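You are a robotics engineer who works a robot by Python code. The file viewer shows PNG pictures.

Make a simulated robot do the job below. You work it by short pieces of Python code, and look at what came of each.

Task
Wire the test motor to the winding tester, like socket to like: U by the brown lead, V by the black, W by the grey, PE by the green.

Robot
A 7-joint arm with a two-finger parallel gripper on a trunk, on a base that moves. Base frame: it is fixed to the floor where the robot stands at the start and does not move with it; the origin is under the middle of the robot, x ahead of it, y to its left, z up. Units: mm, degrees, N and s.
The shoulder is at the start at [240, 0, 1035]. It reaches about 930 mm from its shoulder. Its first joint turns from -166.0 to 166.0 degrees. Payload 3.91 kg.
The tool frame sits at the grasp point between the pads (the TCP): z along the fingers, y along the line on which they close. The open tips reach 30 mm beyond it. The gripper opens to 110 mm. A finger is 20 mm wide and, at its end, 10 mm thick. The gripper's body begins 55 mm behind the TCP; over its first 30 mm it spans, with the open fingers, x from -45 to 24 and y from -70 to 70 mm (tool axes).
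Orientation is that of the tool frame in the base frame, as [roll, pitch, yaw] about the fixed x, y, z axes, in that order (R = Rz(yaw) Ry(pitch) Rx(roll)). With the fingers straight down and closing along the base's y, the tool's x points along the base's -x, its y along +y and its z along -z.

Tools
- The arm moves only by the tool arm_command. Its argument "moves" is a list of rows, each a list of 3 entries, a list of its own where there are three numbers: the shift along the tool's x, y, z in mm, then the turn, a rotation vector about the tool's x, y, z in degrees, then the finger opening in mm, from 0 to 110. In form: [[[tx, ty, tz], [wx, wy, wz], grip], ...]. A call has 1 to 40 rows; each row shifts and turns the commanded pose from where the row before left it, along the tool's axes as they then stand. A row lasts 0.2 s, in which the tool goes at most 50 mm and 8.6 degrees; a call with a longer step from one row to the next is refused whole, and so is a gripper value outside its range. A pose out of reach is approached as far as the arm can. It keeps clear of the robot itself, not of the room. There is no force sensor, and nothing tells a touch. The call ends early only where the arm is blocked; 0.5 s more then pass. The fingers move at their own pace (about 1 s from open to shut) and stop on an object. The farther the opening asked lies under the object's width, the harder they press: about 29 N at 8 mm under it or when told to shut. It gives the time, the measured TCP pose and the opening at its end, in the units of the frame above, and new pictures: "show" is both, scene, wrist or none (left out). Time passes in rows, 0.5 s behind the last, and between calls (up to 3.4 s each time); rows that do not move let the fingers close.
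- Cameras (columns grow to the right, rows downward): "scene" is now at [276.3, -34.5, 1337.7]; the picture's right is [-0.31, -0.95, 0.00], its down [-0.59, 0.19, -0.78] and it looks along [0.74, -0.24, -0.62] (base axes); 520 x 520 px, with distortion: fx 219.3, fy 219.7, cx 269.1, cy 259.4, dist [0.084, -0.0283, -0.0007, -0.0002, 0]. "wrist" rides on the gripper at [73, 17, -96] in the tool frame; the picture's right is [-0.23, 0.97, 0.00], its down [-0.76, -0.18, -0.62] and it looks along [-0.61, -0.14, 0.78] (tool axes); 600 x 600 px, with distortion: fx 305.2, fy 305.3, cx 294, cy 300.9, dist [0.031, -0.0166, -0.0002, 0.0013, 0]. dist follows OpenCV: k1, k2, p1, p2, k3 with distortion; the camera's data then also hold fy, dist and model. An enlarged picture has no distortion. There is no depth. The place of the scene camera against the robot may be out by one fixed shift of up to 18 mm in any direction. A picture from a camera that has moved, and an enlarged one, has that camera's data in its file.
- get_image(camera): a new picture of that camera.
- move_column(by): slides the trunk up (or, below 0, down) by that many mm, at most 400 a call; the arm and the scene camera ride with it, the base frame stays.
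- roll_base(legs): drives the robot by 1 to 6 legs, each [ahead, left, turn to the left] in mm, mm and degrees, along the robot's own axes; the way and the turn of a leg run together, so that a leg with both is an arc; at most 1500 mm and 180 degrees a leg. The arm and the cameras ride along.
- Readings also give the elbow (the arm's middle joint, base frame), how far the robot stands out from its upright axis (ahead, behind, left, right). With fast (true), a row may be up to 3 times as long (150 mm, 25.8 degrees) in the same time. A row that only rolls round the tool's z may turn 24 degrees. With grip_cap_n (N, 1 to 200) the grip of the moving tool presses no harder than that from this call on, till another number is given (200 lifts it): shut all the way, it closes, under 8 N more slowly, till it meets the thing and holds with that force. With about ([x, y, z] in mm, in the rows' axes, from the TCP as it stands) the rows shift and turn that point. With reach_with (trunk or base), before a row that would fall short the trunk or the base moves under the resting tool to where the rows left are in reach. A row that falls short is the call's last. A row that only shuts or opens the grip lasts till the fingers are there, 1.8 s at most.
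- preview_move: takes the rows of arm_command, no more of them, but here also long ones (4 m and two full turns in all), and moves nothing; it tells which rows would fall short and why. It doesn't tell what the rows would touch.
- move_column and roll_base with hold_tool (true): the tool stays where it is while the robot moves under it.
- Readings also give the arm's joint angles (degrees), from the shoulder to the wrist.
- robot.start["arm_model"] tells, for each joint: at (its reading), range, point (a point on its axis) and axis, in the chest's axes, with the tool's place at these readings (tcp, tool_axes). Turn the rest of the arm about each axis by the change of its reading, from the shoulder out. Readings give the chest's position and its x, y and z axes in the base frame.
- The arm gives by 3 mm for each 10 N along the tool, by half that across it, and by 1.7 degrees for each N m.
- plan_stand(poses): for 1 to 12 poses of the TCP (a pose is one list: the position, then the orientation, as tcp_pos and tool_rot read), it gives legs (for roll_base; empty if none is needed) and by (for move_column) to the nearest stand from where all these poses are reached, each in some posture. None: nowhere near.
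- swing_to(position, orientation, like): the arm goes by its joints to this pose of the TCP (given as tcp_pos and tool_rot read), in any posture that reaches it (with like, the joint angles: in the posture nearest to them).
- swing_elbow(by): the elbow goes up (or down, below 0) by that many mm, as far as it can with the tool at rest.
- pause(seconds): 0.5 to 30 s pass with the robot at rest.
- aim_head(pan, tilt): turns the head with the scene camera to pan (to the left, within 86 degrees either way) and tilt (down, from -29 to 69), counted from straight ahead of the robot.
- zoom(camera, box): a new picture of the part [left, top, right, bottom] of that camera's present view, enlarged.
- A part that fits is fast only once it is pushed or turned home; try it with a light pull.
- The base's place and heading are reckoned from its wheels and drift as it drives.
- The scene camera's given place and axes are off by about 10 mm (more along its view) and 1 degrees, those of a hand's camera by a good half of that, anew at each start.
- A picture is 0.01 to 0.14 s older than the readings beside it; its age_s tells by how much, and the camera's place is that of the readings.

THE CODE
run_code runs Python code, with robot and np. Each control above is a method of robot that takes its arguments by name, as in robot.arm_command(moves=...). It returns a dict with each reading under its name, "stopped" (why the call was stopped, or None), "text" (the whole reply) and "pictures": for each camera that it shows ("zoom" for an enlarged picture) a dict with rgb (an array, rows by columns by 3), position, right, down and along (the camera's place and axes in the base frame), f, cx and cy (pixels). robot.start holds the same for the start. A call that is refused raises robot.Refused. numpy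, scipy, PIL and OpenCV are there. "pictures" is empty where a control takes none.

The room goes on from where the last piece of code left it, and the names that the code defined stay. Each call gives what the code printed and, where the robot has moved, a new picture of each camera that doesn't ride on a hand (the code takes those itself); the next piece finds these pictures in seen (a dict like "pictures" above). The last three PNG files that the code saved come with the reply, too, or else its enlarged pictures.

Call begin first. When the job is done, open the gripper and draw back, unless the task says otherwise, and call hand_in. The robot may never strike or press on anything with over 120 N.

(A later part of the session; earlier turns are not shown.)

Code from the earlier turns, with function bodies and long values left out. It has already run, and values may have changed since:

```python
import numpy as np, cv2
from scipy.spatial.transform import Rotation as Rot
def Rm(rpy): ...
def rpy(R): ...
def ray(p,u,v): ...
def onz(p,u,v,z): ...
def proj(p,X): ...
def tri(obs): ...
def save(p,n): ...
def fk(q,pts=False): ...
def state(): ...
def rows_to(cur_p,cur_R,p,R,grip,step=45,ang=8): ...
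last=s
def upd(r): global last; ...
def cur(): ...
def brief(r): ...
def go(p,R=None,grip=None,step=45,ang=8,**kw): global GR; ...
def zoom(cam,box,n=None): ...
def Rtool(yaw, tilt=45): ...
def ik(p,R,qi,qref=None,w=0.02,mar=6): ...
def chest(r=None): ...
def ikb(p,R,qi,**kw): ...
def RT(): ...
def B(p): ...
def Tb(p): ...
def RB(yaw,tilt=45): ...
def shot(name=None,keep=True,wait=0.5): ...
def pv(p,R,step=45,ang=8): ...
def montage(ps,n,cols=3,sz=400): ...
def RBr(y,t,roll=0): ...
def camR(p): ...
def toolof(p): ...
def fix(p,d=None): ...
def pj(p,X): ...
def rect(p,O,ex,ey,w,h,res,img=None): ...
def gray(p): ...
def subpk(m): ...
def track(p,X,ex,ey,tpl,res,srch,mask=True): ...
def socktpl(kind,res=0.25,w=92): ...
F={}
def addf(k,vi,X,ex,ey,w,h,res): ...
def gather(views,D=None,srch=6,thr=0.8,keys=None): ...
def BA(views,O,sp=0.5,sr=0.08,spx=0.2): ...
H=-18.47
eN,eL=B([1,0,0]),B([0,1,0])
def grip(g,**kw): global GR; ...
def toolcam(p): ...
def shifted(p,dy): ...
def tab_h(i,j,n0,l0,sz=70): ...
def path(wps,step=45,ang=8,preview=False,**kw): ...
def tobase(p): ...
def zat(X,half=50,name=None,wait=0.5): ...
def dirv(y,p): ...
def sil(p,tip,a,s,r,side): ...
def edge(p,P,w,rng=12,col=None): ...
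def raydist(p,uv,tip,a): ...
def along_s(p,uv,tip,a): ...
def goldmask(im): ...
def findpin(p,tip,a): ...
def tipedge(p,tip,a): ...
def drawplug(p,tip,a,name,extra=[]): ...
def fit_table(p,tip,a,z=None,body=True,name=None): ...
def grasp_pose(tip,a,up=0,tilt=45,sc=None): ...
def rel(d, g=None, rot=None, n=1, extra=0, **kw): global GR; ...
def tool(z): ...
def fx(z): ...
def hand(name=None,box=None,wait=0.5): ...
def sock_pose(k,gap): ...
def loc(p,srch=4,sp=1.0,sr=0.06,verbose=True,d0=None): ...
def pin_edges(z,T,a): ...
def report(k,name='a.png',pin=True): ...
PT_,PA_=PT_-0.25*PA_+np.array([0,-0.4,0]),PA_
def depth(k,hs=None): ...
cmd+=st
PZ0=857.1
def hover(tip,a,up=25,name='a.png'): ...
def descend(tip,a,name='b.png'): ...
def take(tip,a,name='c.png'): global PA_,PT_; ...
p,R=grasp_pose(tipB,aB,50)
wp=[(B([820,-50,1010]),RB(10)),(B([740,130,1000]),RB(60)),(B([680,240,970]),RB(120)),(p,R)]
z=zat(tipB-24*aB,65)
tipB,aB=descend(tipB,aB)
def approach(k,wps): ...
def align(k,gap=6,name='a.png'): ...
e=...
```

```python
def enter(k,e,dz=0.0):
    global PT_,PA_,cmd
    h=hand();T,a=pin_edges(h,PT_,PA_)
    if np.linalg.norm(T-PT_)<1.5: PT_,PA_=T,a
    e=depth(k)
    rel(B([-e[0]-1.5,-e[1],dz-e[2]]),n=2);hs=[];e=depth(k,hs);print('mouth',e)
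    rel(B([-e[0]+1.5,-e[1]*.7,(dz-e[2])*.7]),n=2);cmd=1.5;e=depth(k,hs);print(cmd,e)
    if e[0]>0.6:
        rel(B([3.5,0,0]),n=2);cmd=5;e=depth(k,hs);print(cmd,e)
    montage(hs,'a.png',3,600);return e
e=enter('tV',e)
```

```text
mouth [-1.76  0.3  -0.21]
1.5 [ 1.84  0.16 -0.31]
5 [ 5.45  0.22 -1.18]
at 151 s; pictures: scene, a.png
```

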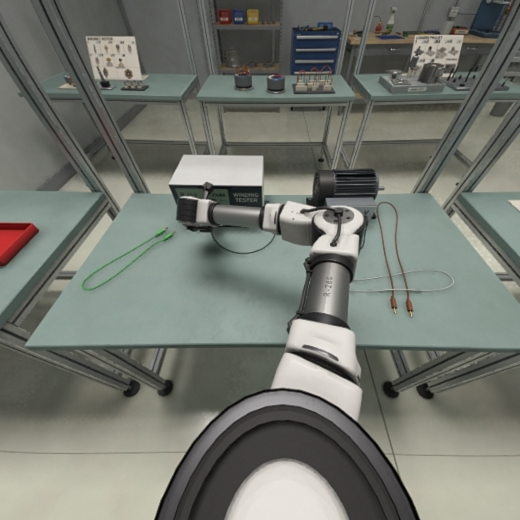

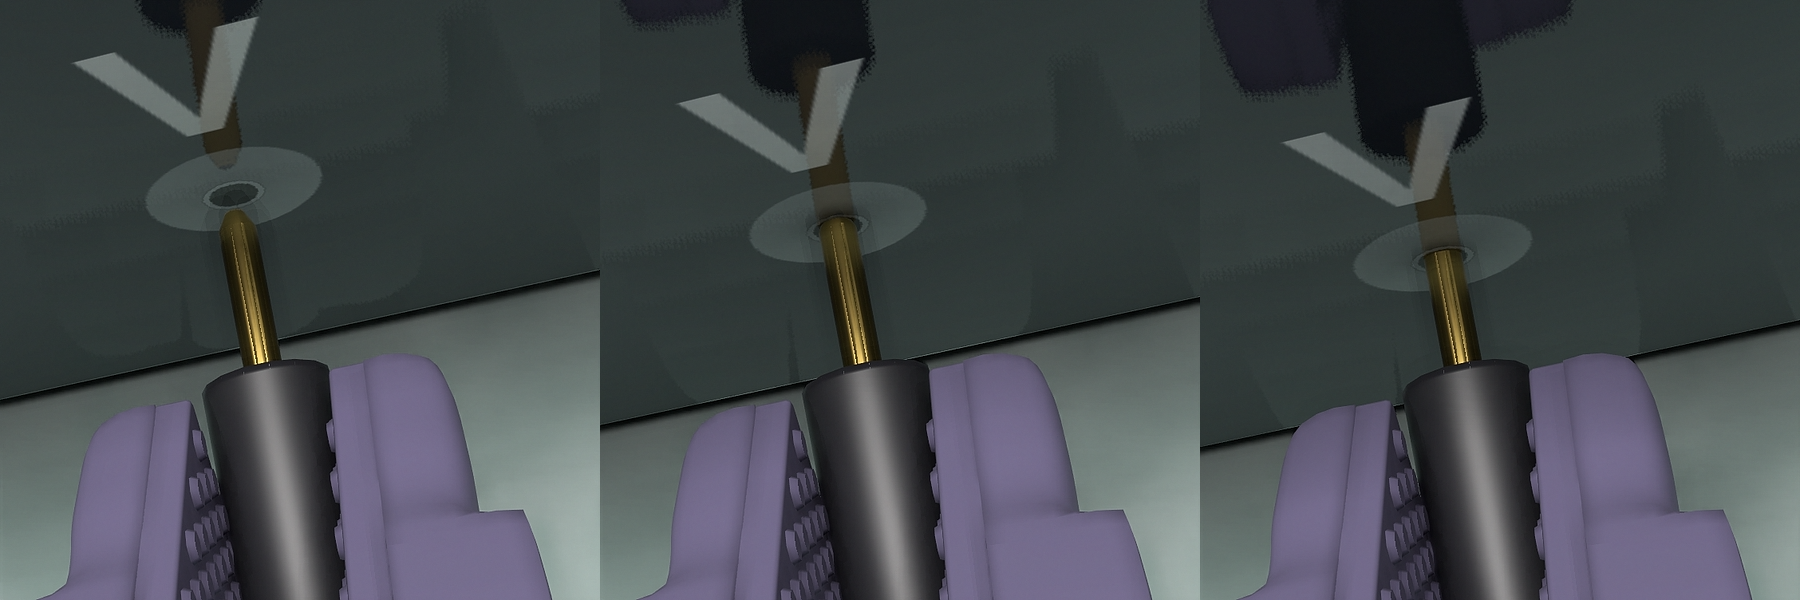

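```python
def home(k,dl=0,dz=0):
    global cmd
    hs=[]
    r=rel(B([12-cmd,dl,dz]),n=3);cmd=12;e=depth(k);print(cmd,e)
    if e[0]<8: print('not sliding');return False
    for tg in (17,20,22,23.5):
        r=rel(B([tg-cmd,0,0]),n=2);cmd=tg;prev=e[0];e=depth(k,hs);print(cmd,e,r['stopped'],r['gripper_width'])
        if e[0]>17 and e[0]-prev<0.25: break
    d=e[0];rel(B([d-1.2-cmd,0,0]),n=3);cmd=d-1.2;e=depth(k,hs);print('pull',cmd,e)
    rel(B([1.2,0,0]));cmd=d
    montage(hs[-3:],'a.png',3,600);return d>17 and e[0]>d-0.3
def leave():
    grip(26);h1=hand()
    rel(B([-15,0,35]),n=3);h2=hand(box=[200,130,400,330])
    r=rel(B([-50,0,50]),n=3);brief(r)
    montage([h1,h2,shot(keep=False)],'b.png',3,600)
ok=home('tV',0,-0.8);print(ok)
```

```text
12 [11.48  0.25 -1.23]
17 [13.89  0.27 -1.26] None 11.5
20 [17.14  0.31 -1.28] None 11.5
22 [18.84  0.36 -1.29] None 11.5
23.5 [18.85  0.41 -1.3 ] None 11.5
pull 17.649228012755305 [18.86  0.42 -1.21]
True
at 159 s; pictures: scene, a.png
```

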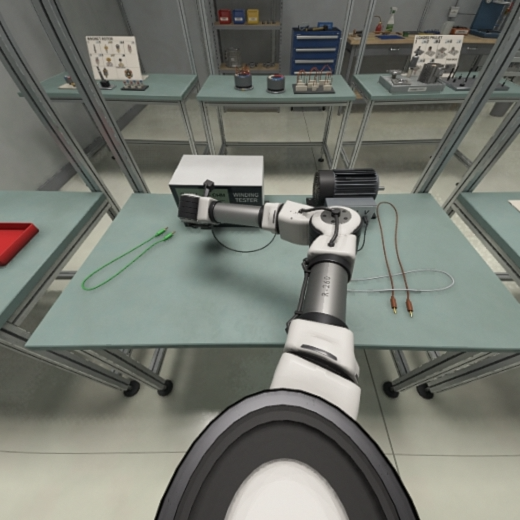

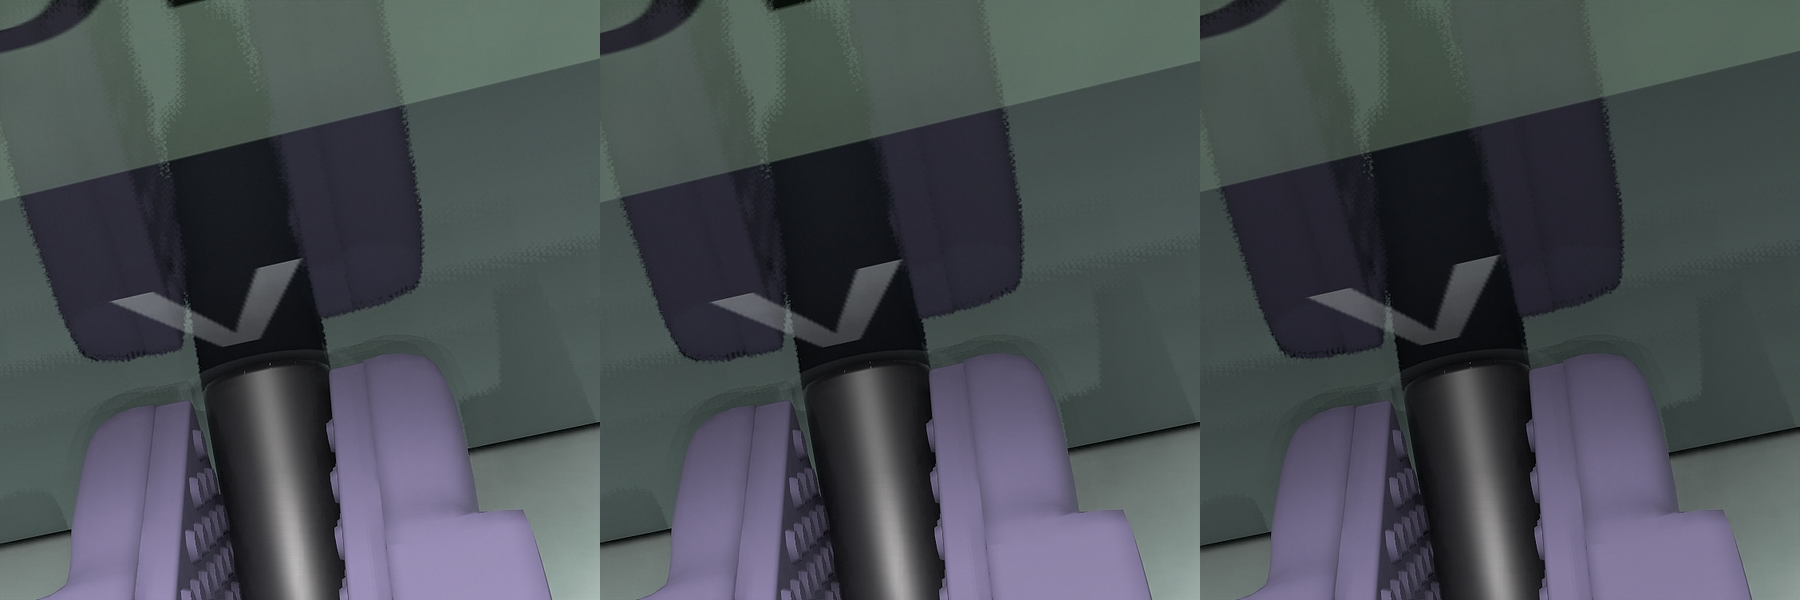

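```python
leave()
W=shot(keep=False);save(W,'w.png')
```

```text
t 162.4 pos [919.6, 43.0, 1006.5] rot [179.8, -44.8, -18.5] w 25.9 q [28.5, 95.9, -92.8, 107.8, -130.0, 79.4, 85.5] elb [575.4, -208.5, 1178.4] stop None
at 163 s; pictures: scene, b.png, w.png
```

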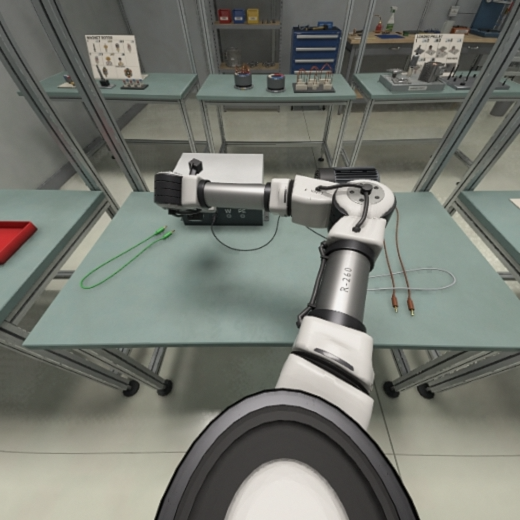

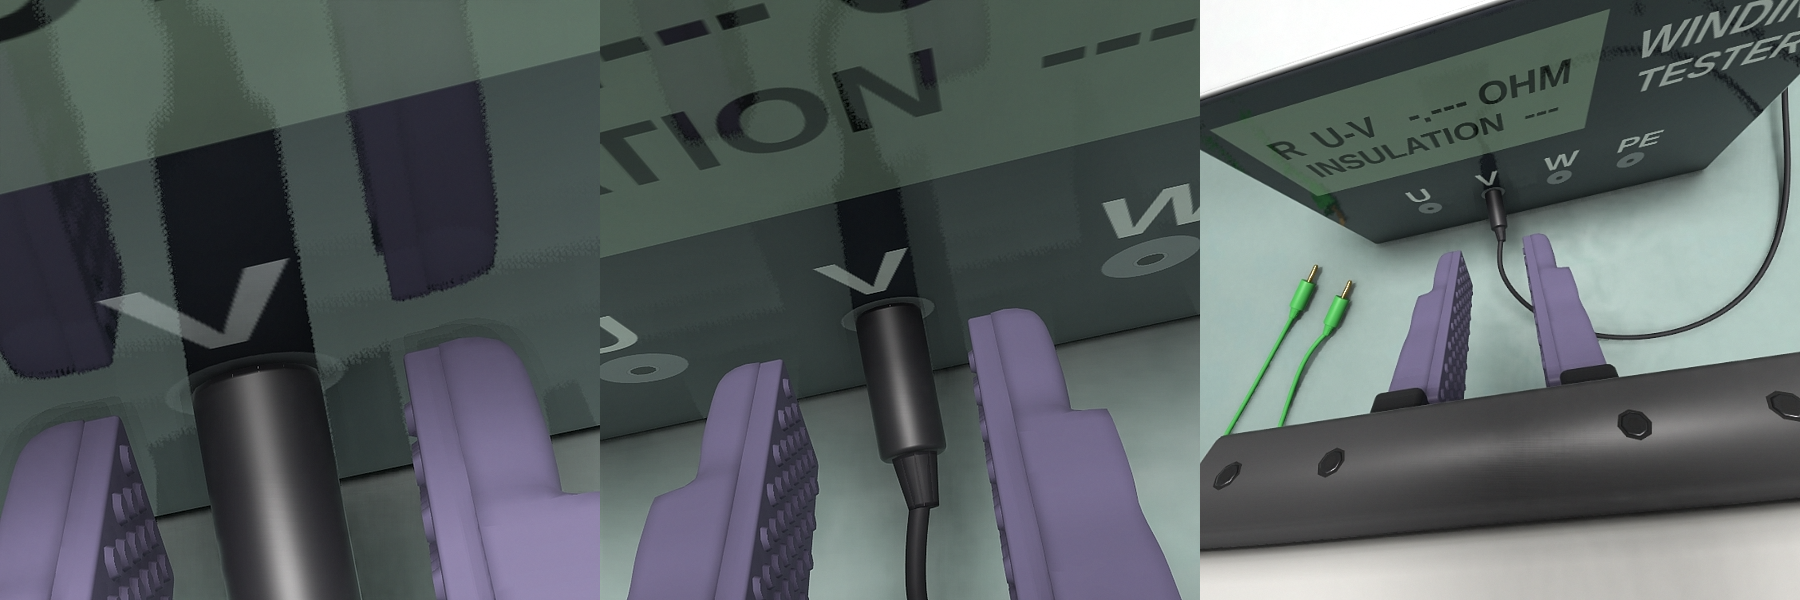

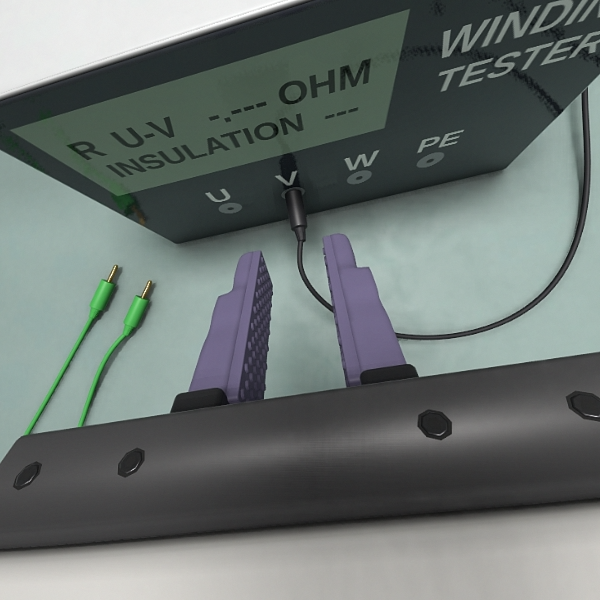

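```python
q=fx(W)
def fromimg(q,t,b):
    T=onz(q,*t,PZ0);a=T-onz(q,*b,PZ0);a/=np.linalg.norm(a);print(Tb(T),np.degrees(np.arctan2(a[1],a[0]))-H);return T,a
G1=fromimg(q,(116,265),(94,316));G2=fromimg(q,(151,281),(126,333))
for G in (G1,G2):
    print(path([grasp_pose(*G,100),grasp_pose(*G,0)],preview=True))
    p,R=grasp_pose(*G,0);print(ikb(p,R,last['joint angles']))
```

```text
[945.47 518.36 857.1 ] -31.982236489010894
[922.76 484.27 857.1 ] -34.8505807944223
every row is in reach
(array([ -30.21,   81.94,  -96.6 ,   28.53, -133.42,   83.64,   98.11]), np.float64(0.05289117144797665))
every row is in reach
(array([ -19.55,   82.57,  -97.48,   48.67, -134.09,   92.13,  107.17]), np.float64(0.018180132371151944))
at 163 s; pictures: scene
```

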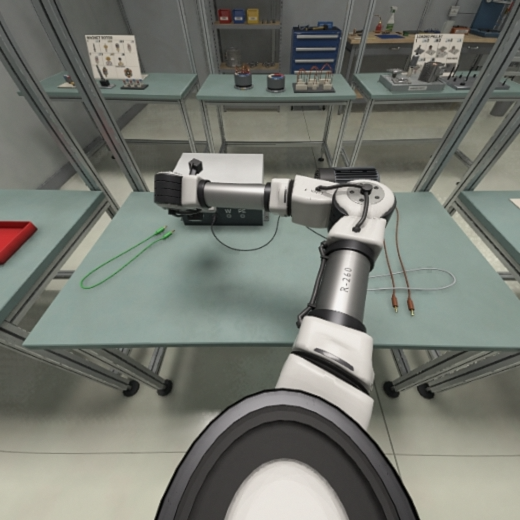

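```python
grip(26)
path([(B([850,420,1000]),RB(-15)),grasp_pose(*G2,80)],step=35)
G2=hover(*G2,22)
save(shot(keep=False,wait=0),'w.png')
```

```text
t 165.7 pos [1000.0, 208.1, 960.6] rot [-179.8, -44.8, -53.6] w 25.9 q [-17.7, 89.5, -95.9, 53.0, -130.0, 97.3, 104.9] elb [665.2, 62.9, 1134.7] stop None
t 166.6 pos [998.3, 208.3, 901.5] rot [-179.7, -44.7, -53.4] w 25.9 q [-18.5, 85.0, -98.2, 51.0, -131.9, 93.4, 107.3] elb [662.8, 67.7, 1107.8] stop None
plug tip [923.96 485.11 857.1 ] yaw -33.95 res 0.031 body dr 0.035
at 167 s; pictures: scene, a.png, w.png
```

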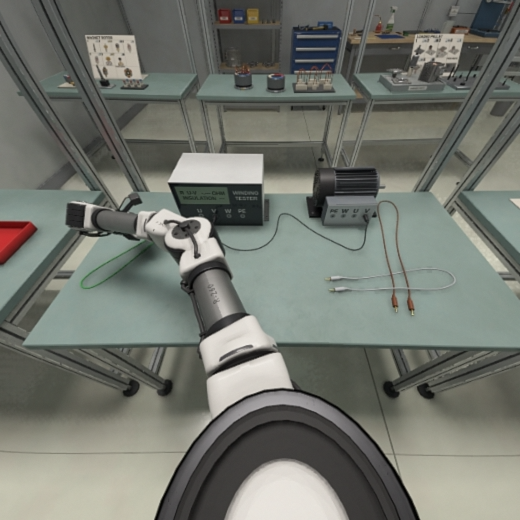

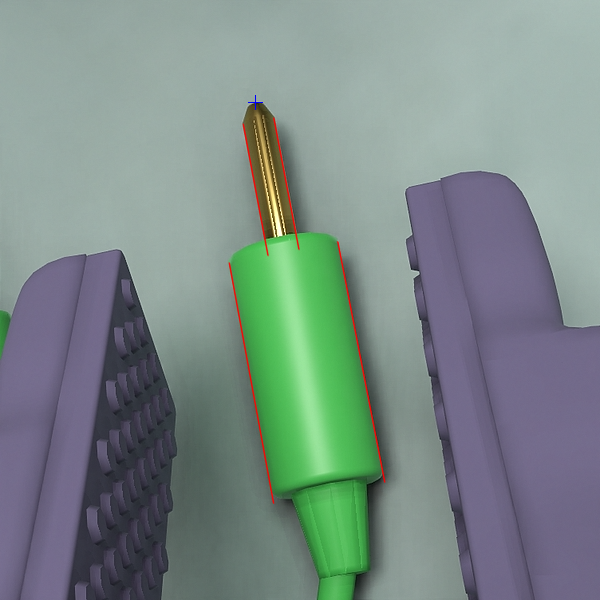

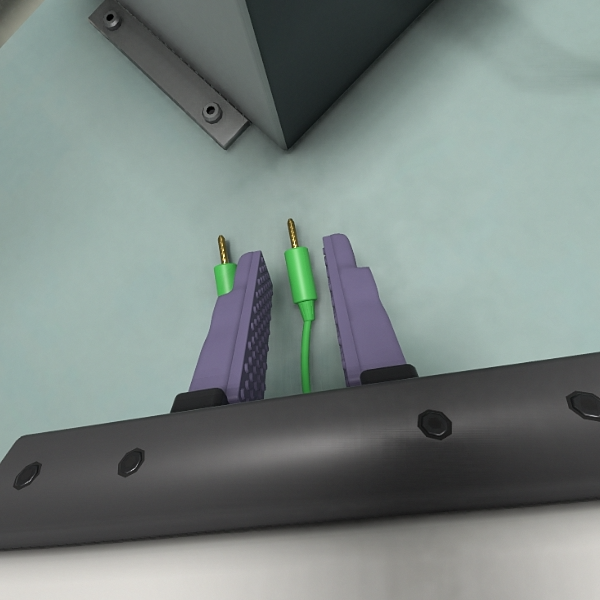

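```python
PZ0=857.8;TZ=851.4
G2=descend(*G2)
take(*G2)
```

```text
plug tip [923.57 485.22 857.8 ] yaw -33.94 res 0.021 body dr -0.0
move [  1.53  -0.77 -20.8 ] [ 0.24 -0.18  0.9 ]
t 168.7 pos [999.3, 206.4, 881.4] rot [-179.4, -45.2, -52.7] w 25.9 q [-18.6, 83.4, -99.2, 50.7, -133.0, 91.3, 107.9] elb [661.1, 66.4, 1095.0] stop None
plug tip [924.   484.74 857.8 ] yaw -33.94 res 0.037 body dr 0.045
off [-0.28  0.11  1.57]
t 170.5 pos [999.2, 206.3, 881.4] rot [-179.4, -45.2, -52.6] w 11.6 q [-18.5, 83.4, -99.2, 50.7, -133.0, 91.3, 107.9] elb [661.1, 66.4, 1095.0] stop None
plug tip [923.94 484.7  857.8 ] yaw -34.21 res 0.01 body dr 0
tip in tool [18.52  0.63 52.58] [0.71 0.01 0.71]
after lift [ 0. -0.  0.] [0.71 0.01 0.71]
at 173 s; pictures: scene, b.png, c.png
```

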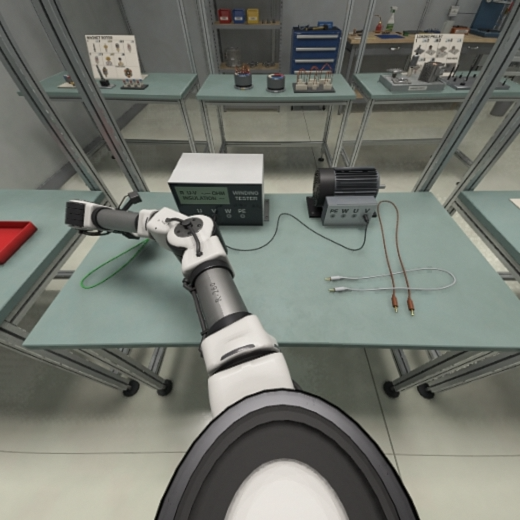

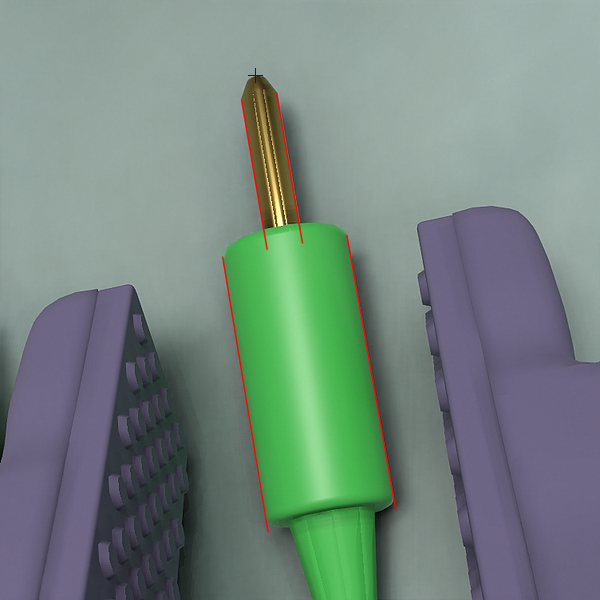

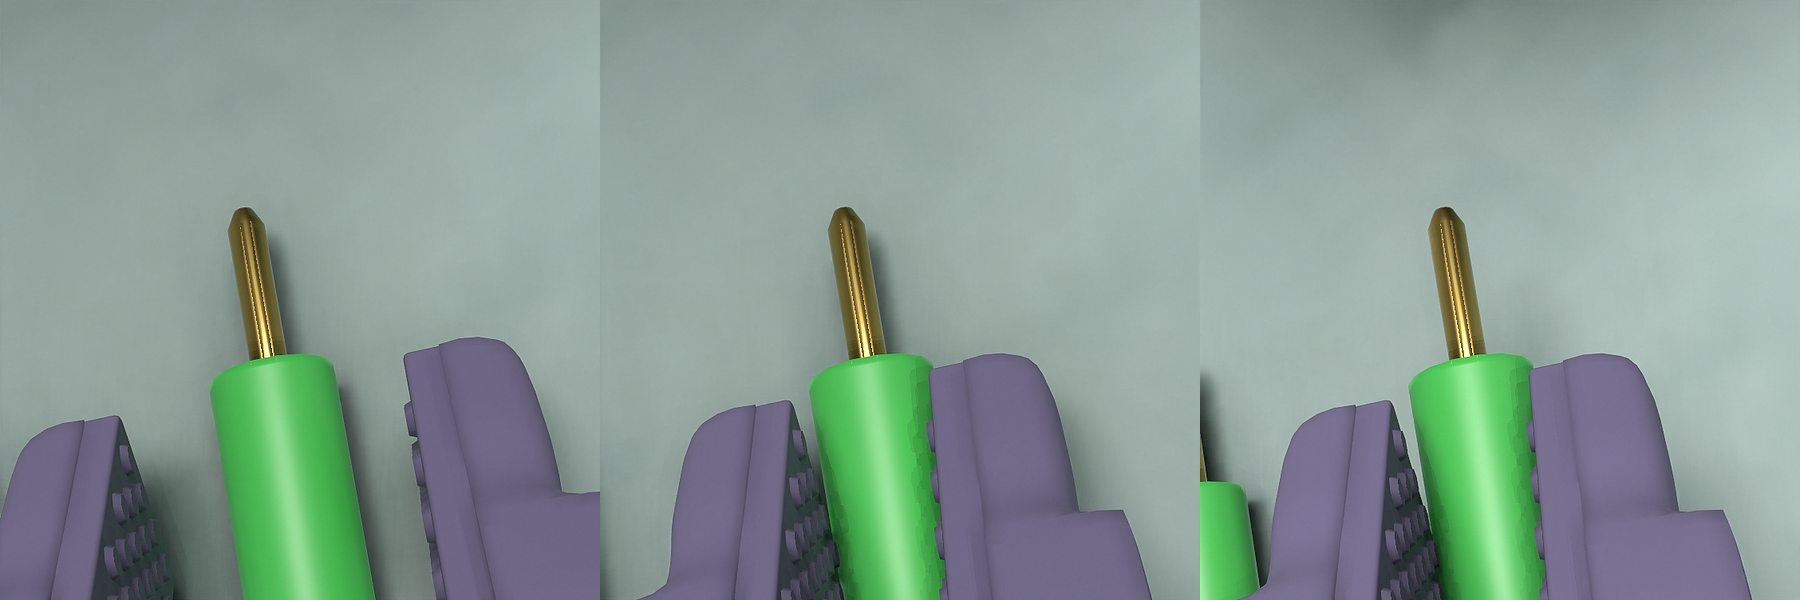

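```python
if approach('tPE',[(B([865,500,965]),RB(-30)),(B([840,400,975]),RB(-10)),(B([845,260,970]),RB(0))]):
    e=align('tPE')
```

```text
every row is in reach
t 176.5 pos [903.8, -54.2, 925.1] rot [180.0, -44.9, -18.2] w 11.6 q [41.2, 90.0, -101.8, 110.2, -139.7, 67.7, 83.2] elb [518.9, -258.7, 1141.6] stop None
 loc n 6 rms 0.048 d [ 0.34  0.02 -0.51 -0.05  0.03  0.03] sd [0.06 0.06 0.08]
 pin moved in hand (along,side) 0.02 0.08  tip-socket (n,l,z) [-29.53   0.45   0.73] yaw,pitch [-0.15 -0.31]
 loc n 6 rms 0.052 d [-0.36 -0.38  0.87  0.03  0.04  0.03] sd [0.05 0.04 0.08]
 pin moved in hand (along,side) 0.01 0.1  tip-socket (n,l,z) [-5.32 -0.05  0.15] yaw,pitch [-0.21 -0.26]
at 178 s; pictures: scene, a.png, w.png
```

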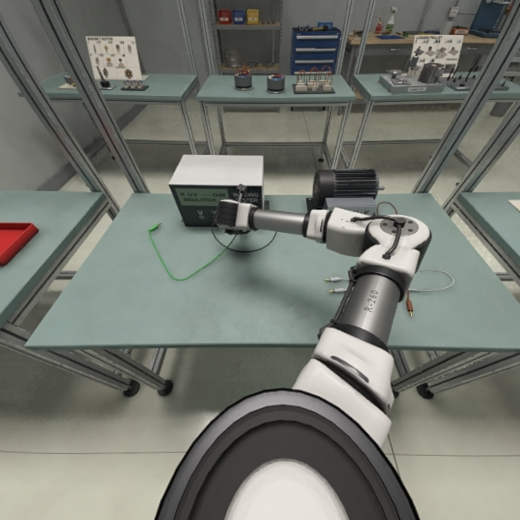

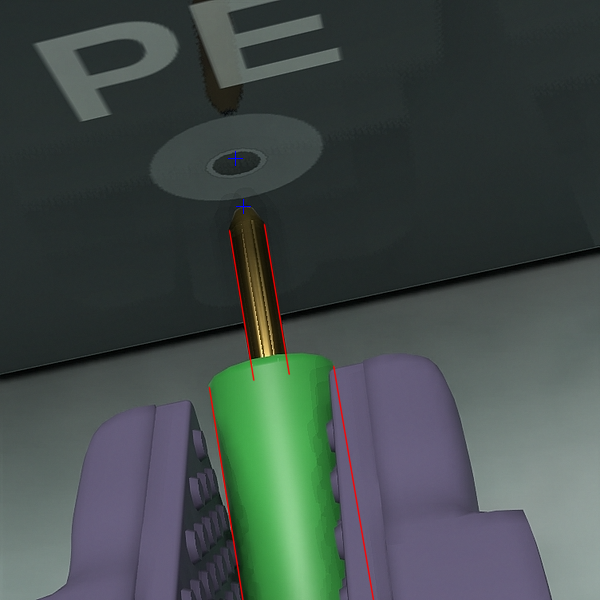

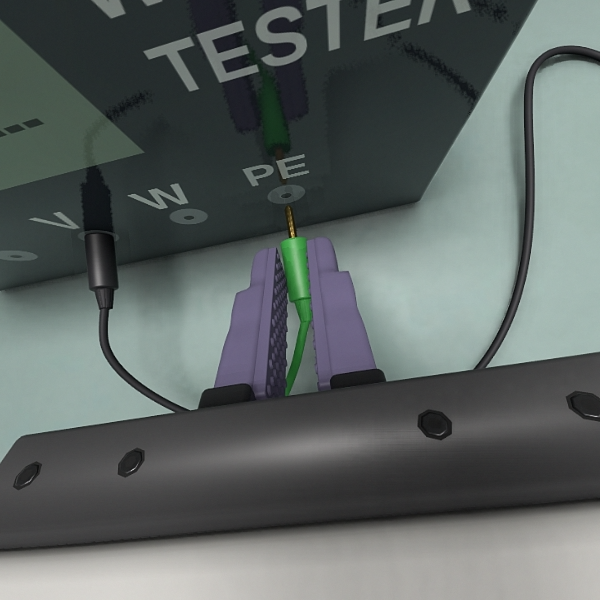

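```python
e=enter('tPE',e,dz=-0.7)
```

```text
mouth [-1.74 -0.15 -1.25]
1.5 [ 1.26 -0.06 -0.26]
5 [ 4.66 -0.1  -0.15]
at 183 s; pictures: scene, a.png
```

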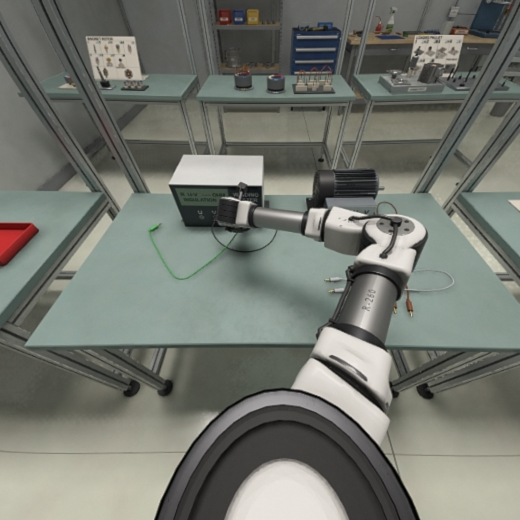

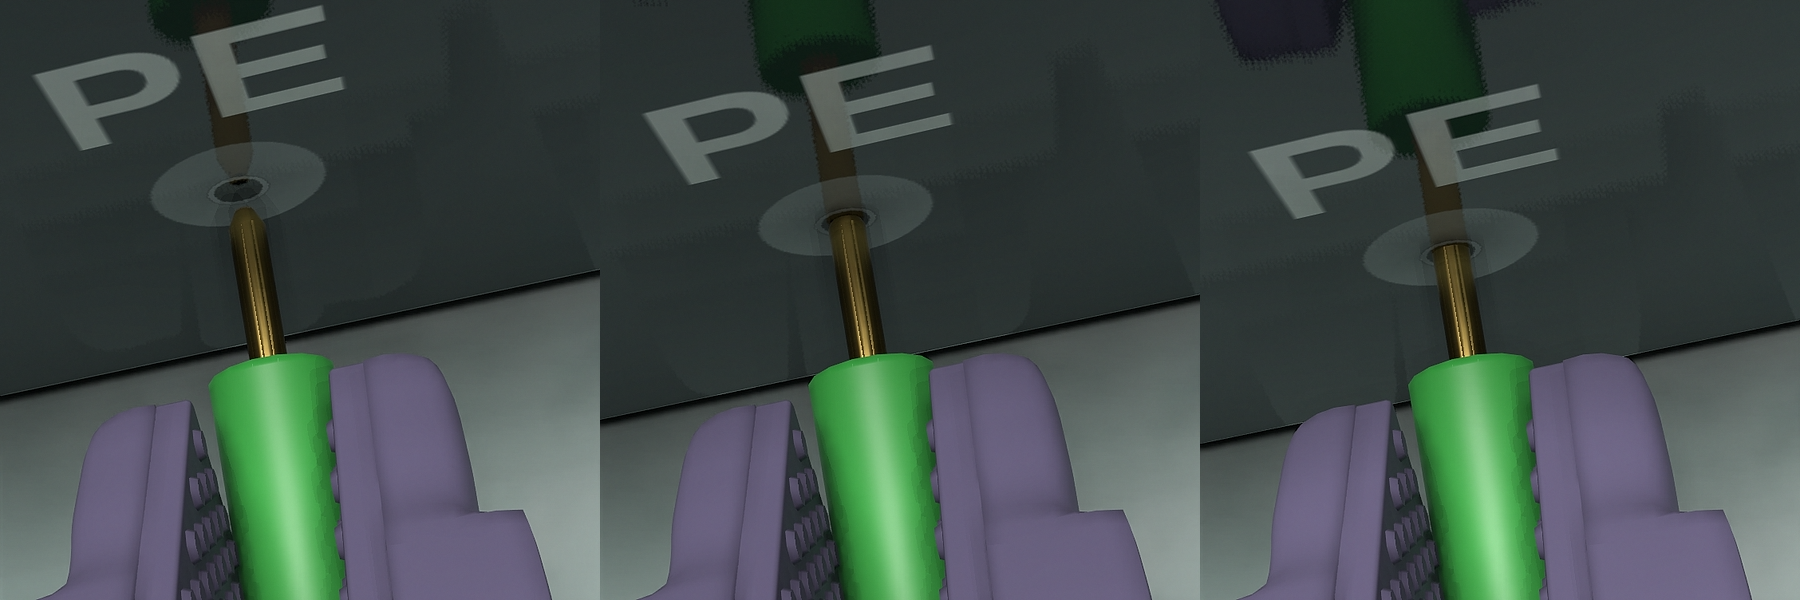

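```python
ok=home('tPE',0,0.3);print(ok)
if ok: leave();W=shot('w.png',keep=False)
```

```text
12 [10.17 -0.06 -0.19]
17 [13.52 -0.05 -0.25] None 11.6
20 [16.33 -0.04 -0.26] None 11.6
22 [18.28 -0.02 -0.3 ] None 11.6
23.5 [18.31 -0.02 -0.34] None 11.6
pull 17.11402965108749 [18.34 -0.06 -0.26]
True
t 194.5 pos [885.8, -48.7, 1010.9] rot [-179.8, -45.1, -18.2] w 25.9 q [43.7, 96.5, -93.5, 115.1, -130.2, 72.3, 80.6] elb [503.4, -268.4, 1189.3] stop None
at 196 s; pictures: scene, a.png, b.png, w.png
```

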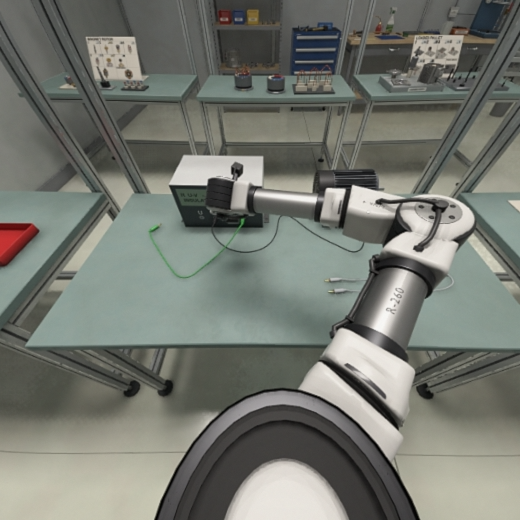

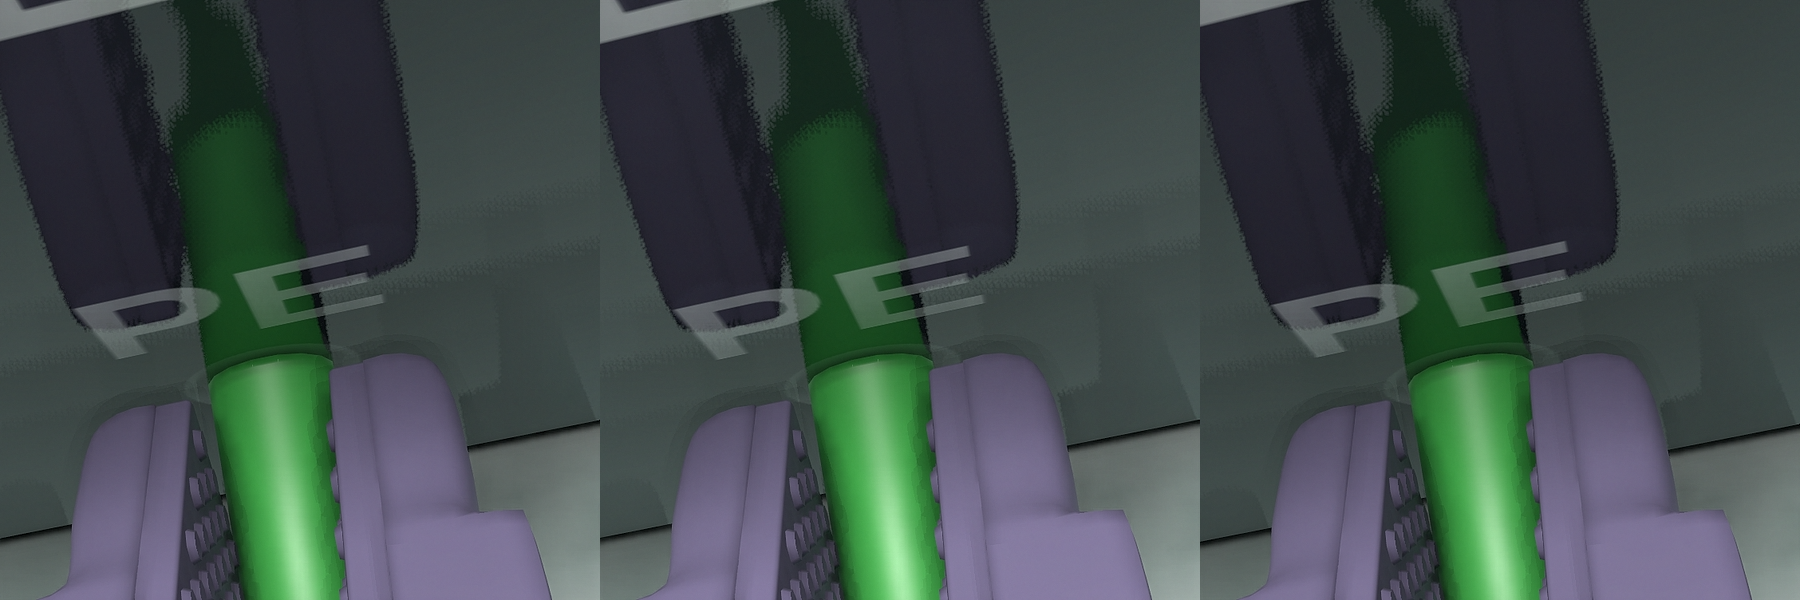

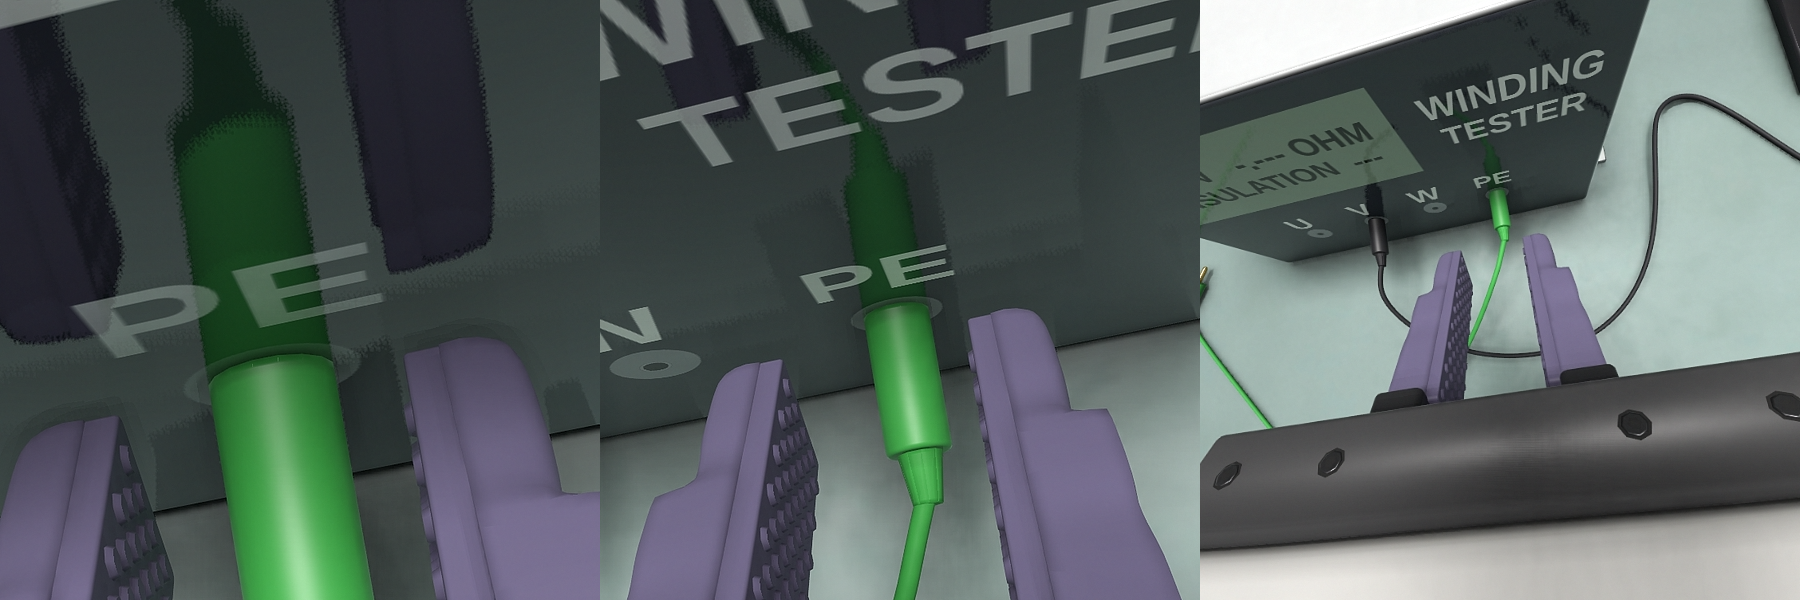

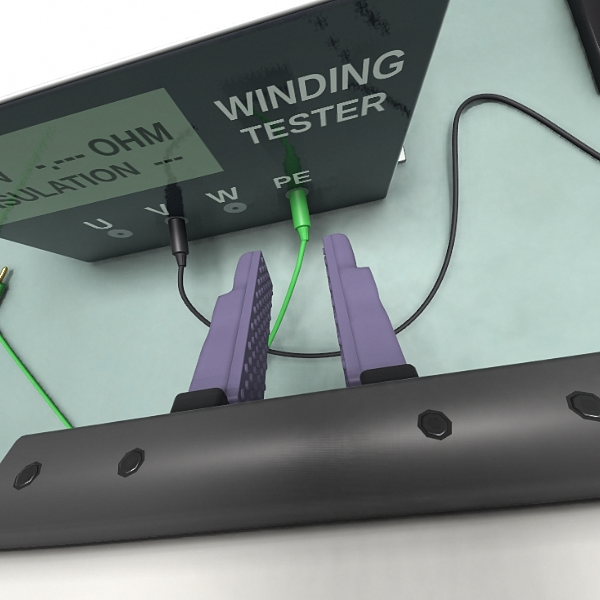

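```python
path([(B([850,420,1010]),RB(-15)),grasp_pose(*G1,70)],step=35)
z=zat(G1[0]-24*G1[1],75);G1=fit_table(fx(z),*G1,name='a.png');save(z['full'],'w.png')
print(path([grasp_pose(*G1,30),grasp_pose(*G1,0)],preview=True))
```

```text
t 198.2 pos [1030.2, 230.8, 948.5] rot [179.7, -45.1, -50.6] w 25.9 q [-27.2, 88.0, -98.0, 34.9, -129.5, 88.9, 97.4] elb [653.3, 121.4, 1131.1] stop None
Traceback (most recent call last):
  File "code47", line 3, in <module>
    z=zat(G1[0]-24*G1[1],75);G1=fit_table(fx(z),*G1,name='a.png');save(z['full'],'w.png')
                                ~~~~~~~~~^^^^^^^^^^^^^^^^^^^^^^^^
  File "code23", line 26, in fit_table
    t,b=findpin(p,tip,a);tip=onz(p,*t,z);a=tip-onz(p,*b,z);a/=np.linalg.norm(a)
        ~~~~~~~^^^^^^^^^
  File "code23", line 10, in findpin
    k=min(ks,key=lambda k:np.linalg.norm(cen[k]-c))
ValueError: min() iterable argument is empty
at 199 s; pictures: scene, 487_zoom.png
```

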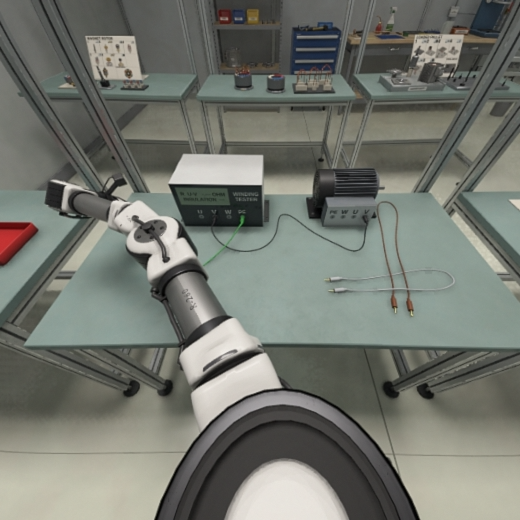

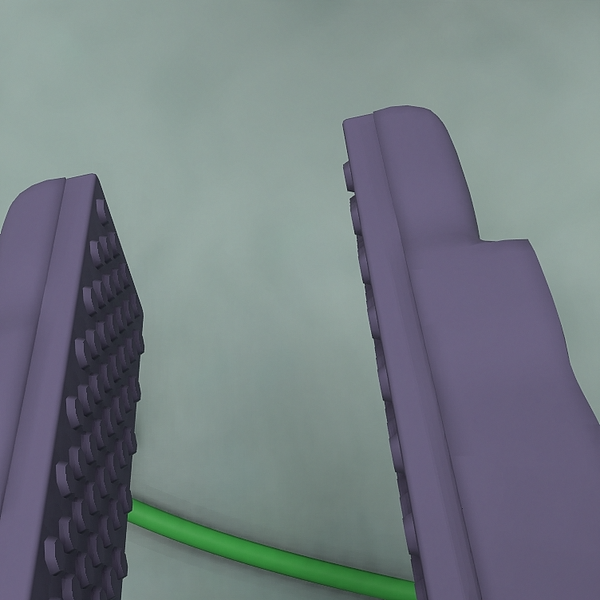

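```python
grip(110);W=shot('w.png',keep=False)
print(Tb(onz(fx(z['full']),300,300,PZ0)))
```

```text
[920.97 545.4  857.8 ]
at 200 s; pictures: scene, w.png
```

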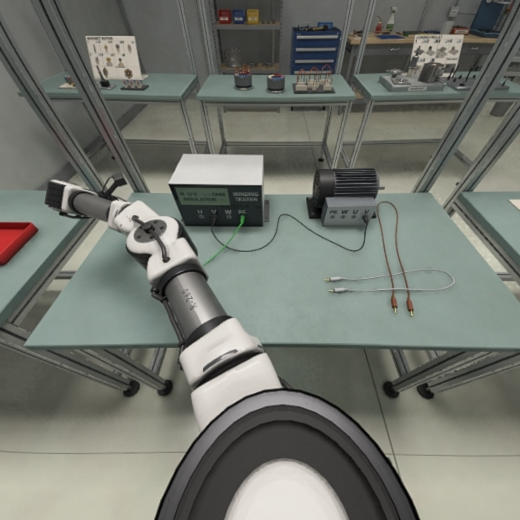

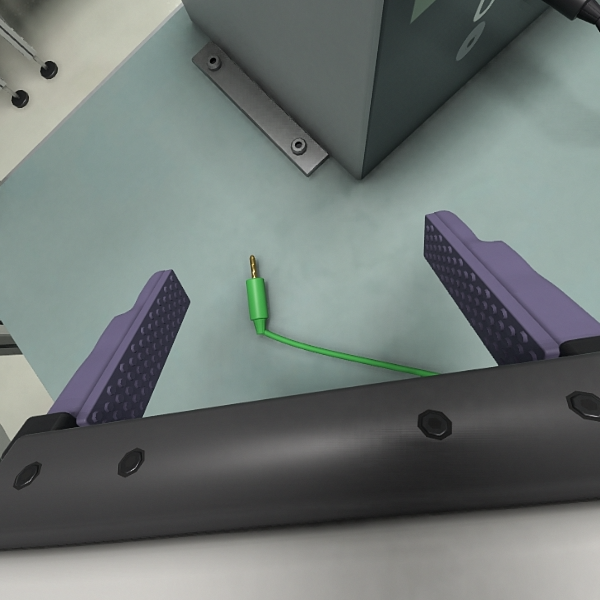

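```python
G1=fromimg(fx(W),(252,255),(261,333))
print(path([grasp_pose(*G1,30),grasp_pose(*G1,-3)],preview=True))
print(ikb(*grasp_pose(*G1,0),last['joint angles']))
```

```text
[968.27 548.46 857.8 ] -34.220666454906954
would fall short: row 1, 2, 3 (row 1: the arm is stretched; short by 10.0 mm and 0.0 degrees; no clear posture reaches the last pose from here; it does with the base 71.0 mm ahead and 71.0 to the left; it does with the tool turned by [13.0, -17.0, 21.0] degrees about the base axes; with reach_with the robot looks for a place from which the rows are in reach)
(array([ -39.36,   81.65, -101.2 ,   11.21, -126.72,   75.84,   93.91]), np.float64(29.405721117638603))
at 200 s; pictures: scene
```

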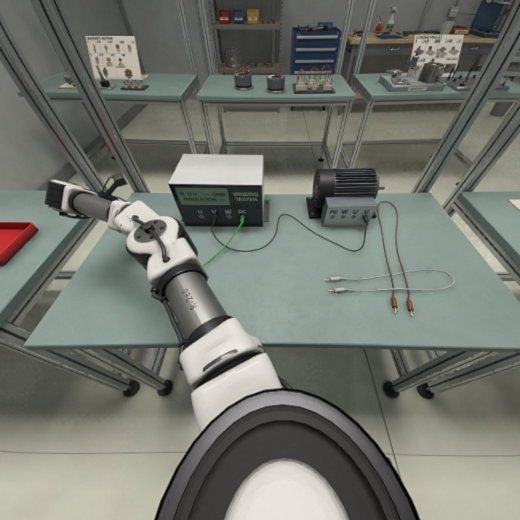

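```python
grip(26)
path([(B([860,520,1020]),RB(-25)),(B([800,230,1030]),RB(5,50))])
W=shot(keep=False);loc(W)
r=upd(robot.roll_base(legs=[[10,100,0]]));print(r['text'])
def remap(views):
    global H,eN,eL
    ds=[]
    for p in views:
        t,R,d=loc(p,srch=12,sp=15,sr=0.8);t0,R0=tool(p)
        dR=R0@R.T;ds.append((np.degrees(Rot.from_matrix(dR).as_rotvec()),t,t0))
    w=np.mean([d[0] for d in ds],0);dR=Rot.from_rotvec(np.radians([0,0,w[2]])).as_matrix()
    sh=np.mean([d[2]-dR@d[1] for d in ds],0);print('rot',w,'shift at hand',[d[2]-d[1] for d in ds])
    for k in F: F[k][0]=dR@F[k][0]+sh;F[k][1]=dR@F[k][1]
    H+=w[2];eN,eL=B([1,0,0]),B([0,1,0])
    print(H,Tb(F['tU'][0]),Tb(F['mV'][0]))
    return dR,sh
W=shot('w.png',keep=False)
dR,sh=remap([W])
G1=(dR@G1[0]+sh,dR@G1[1])
print(path([grasp_pose(*G1,100),grasp_pose(*G1,-3)],preview=True))
```

```text
t 204.0 pos [834.5, -34.3, 1029.0] rot [-180.0, -50.0, -13.1] w 25.6 q [50.2, 98.5, -92.7, 128.4, -135.3, 71.9, 84.4] elb [467.2, -284.8, 1204.9] stop None
 loc n 22 rms 0.025 d [-0.36 -1.15 -0.33 -0.    0.06 -0.05] sd [0.06 0.1  0.09]
t: 206.2
tcp_pos: [875.9, 57.6, 1029.0]
tool_rot: [179.9, -50.0, -13.2]
gripper_width: 25.6
joint angles: [50.0, 98.5, -92.7, 128.3, -135.2, 72.1, 84.5]
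elbow: [509.1, -195.2, 1200.3]
trunk travel left (down, up): [-667.0, 15.0]
robot x, y, heading: [115.6, 195.5, -18.3]
stands out: [793.0, 340.0, 340.0, 340.0]
chest position: [251.2, 152.9, 1152.3]
chest axes: [[0.9498, -0.313, -0.0001], [0.313, 0.9498, -0.0003], [0.0002, 0.0003, 1.0]]
head pan, tilt: [0.0, 50.0]
 loc n 21 rms 0.031 d [-0.2  -0.8   0.68  0.05 -0.07 -0.08] sd [0.07 0.09 0.09]
rot [-0.05  0.07  0.08] shift at hand [array([ 0.69,  0.52, -0.22])]
-18.392273503671277 [954.7  383.37 901.52] [ 954.61 -208.37  900.06]
every row is in reach
at 207 s; pictures: scene, w.png
```

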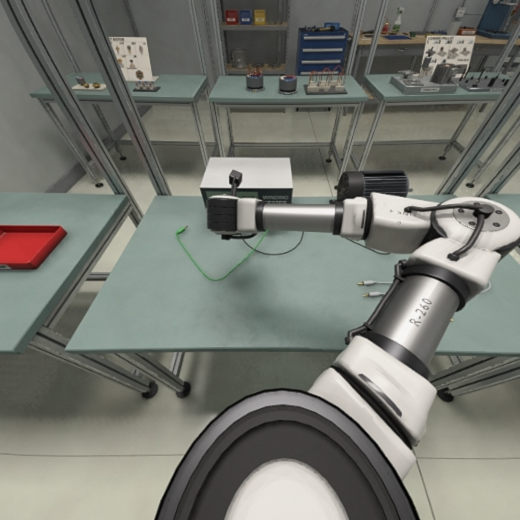

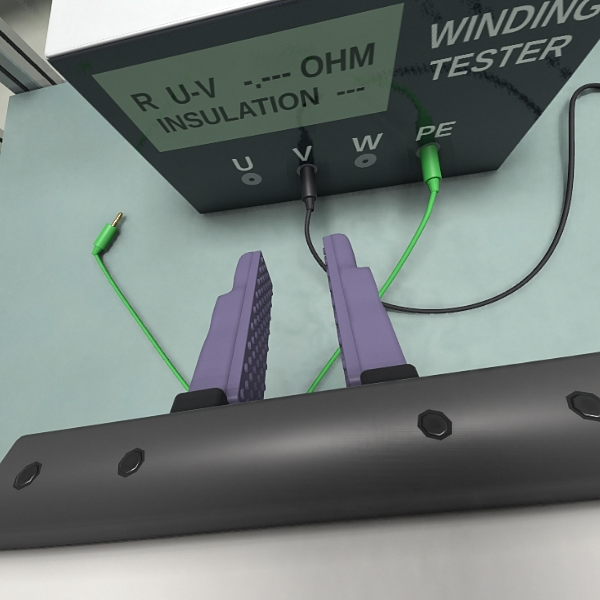

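```python
path([(B([860,520,1010]),RB(-25)),grasp_pose(*G1,80)],step=35)
G1=hover(*G1,22)
```

```text
t 209.0 pos [1061.8, 253.7, 959.2] rot [179.7, -45.1, -52.5] w 25.6 q [-13.8, 88.9, -97.0, 52.3, -130.8, 93.1, 101.6] elb [704.5, 130.3, 1141.9] stop None
t 209.9 pos [1061.6, 256.2, 902.4] rot [-179.5, -44.9, -52.9] w 25.6 q [-14.8, 84.4, -98.9, 49.9, -132.8, 88.9, 104.2] elb [706.3, 134.0, 1112.6] stop None
plug tip [968.11 548.77 857.8 ] yaw -34.03 res 0.042 body dr 0.057
at 210 s; pictures: scene, a.png
```

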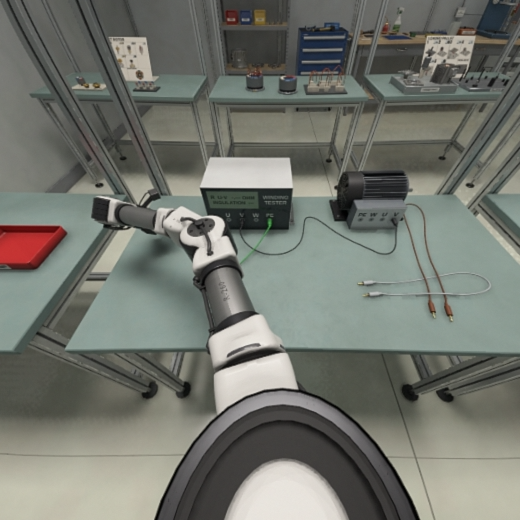

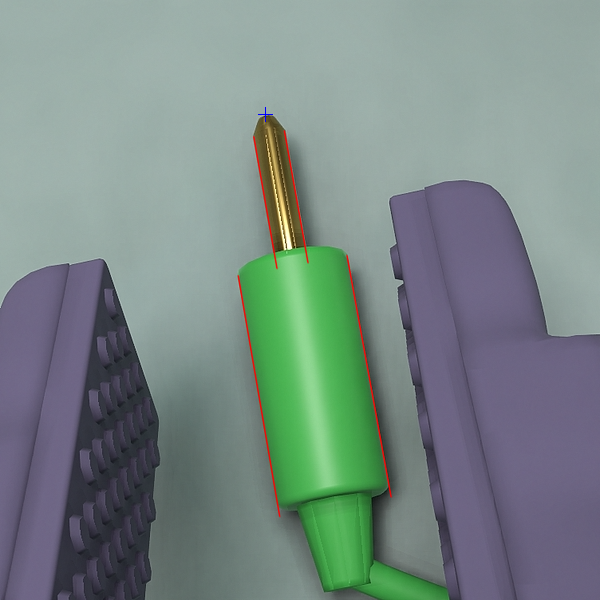

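```python
G1=descend(*G1)
take(*G1)
```

```text
plug tip [968.15 548.73 857.8 ] yaw -34.02 res 0.041 body dr 0.055
move [ -0.32  -1.28 -22.23] [-0.29  0.24  0.11]
t 212.0 pos [1062.4, 254.0, 880.2] rot [180.0, -45.3, -52.3] w 25.6 q [-15.9, 82.7, -99.8, 47.7, -133.5, 87.3, 104.4] elb [701.5, 142.2, 1101.0] stop None
plug tip [967.97 547.95 857.8 ] yaw -33.95 res 0.038 body dr 0.046
off [0.56 0.4  0.54]
t 213.8 pos [1062.4, 254.1, 880.2] rot [179.9, -45.0, -52.4] w 11.9 q [-15.8, 82.7, -99.8, 47.7, -133.5, 87.3, 104.4] elb [701.5, 142.2, 1101.0] stop None
plug tip [968.39 548.87 857.8 ] yaw -33.33 res 0.008 body dr 0
tip in tool [18.78  0.01 51.45] [ 0.71 -0.01  0.71]
after lift [0.   0.01 0.  ] [ 0.71 -0.01  0.71]
at 216 s; pictures: scene, b.png, c.png
```

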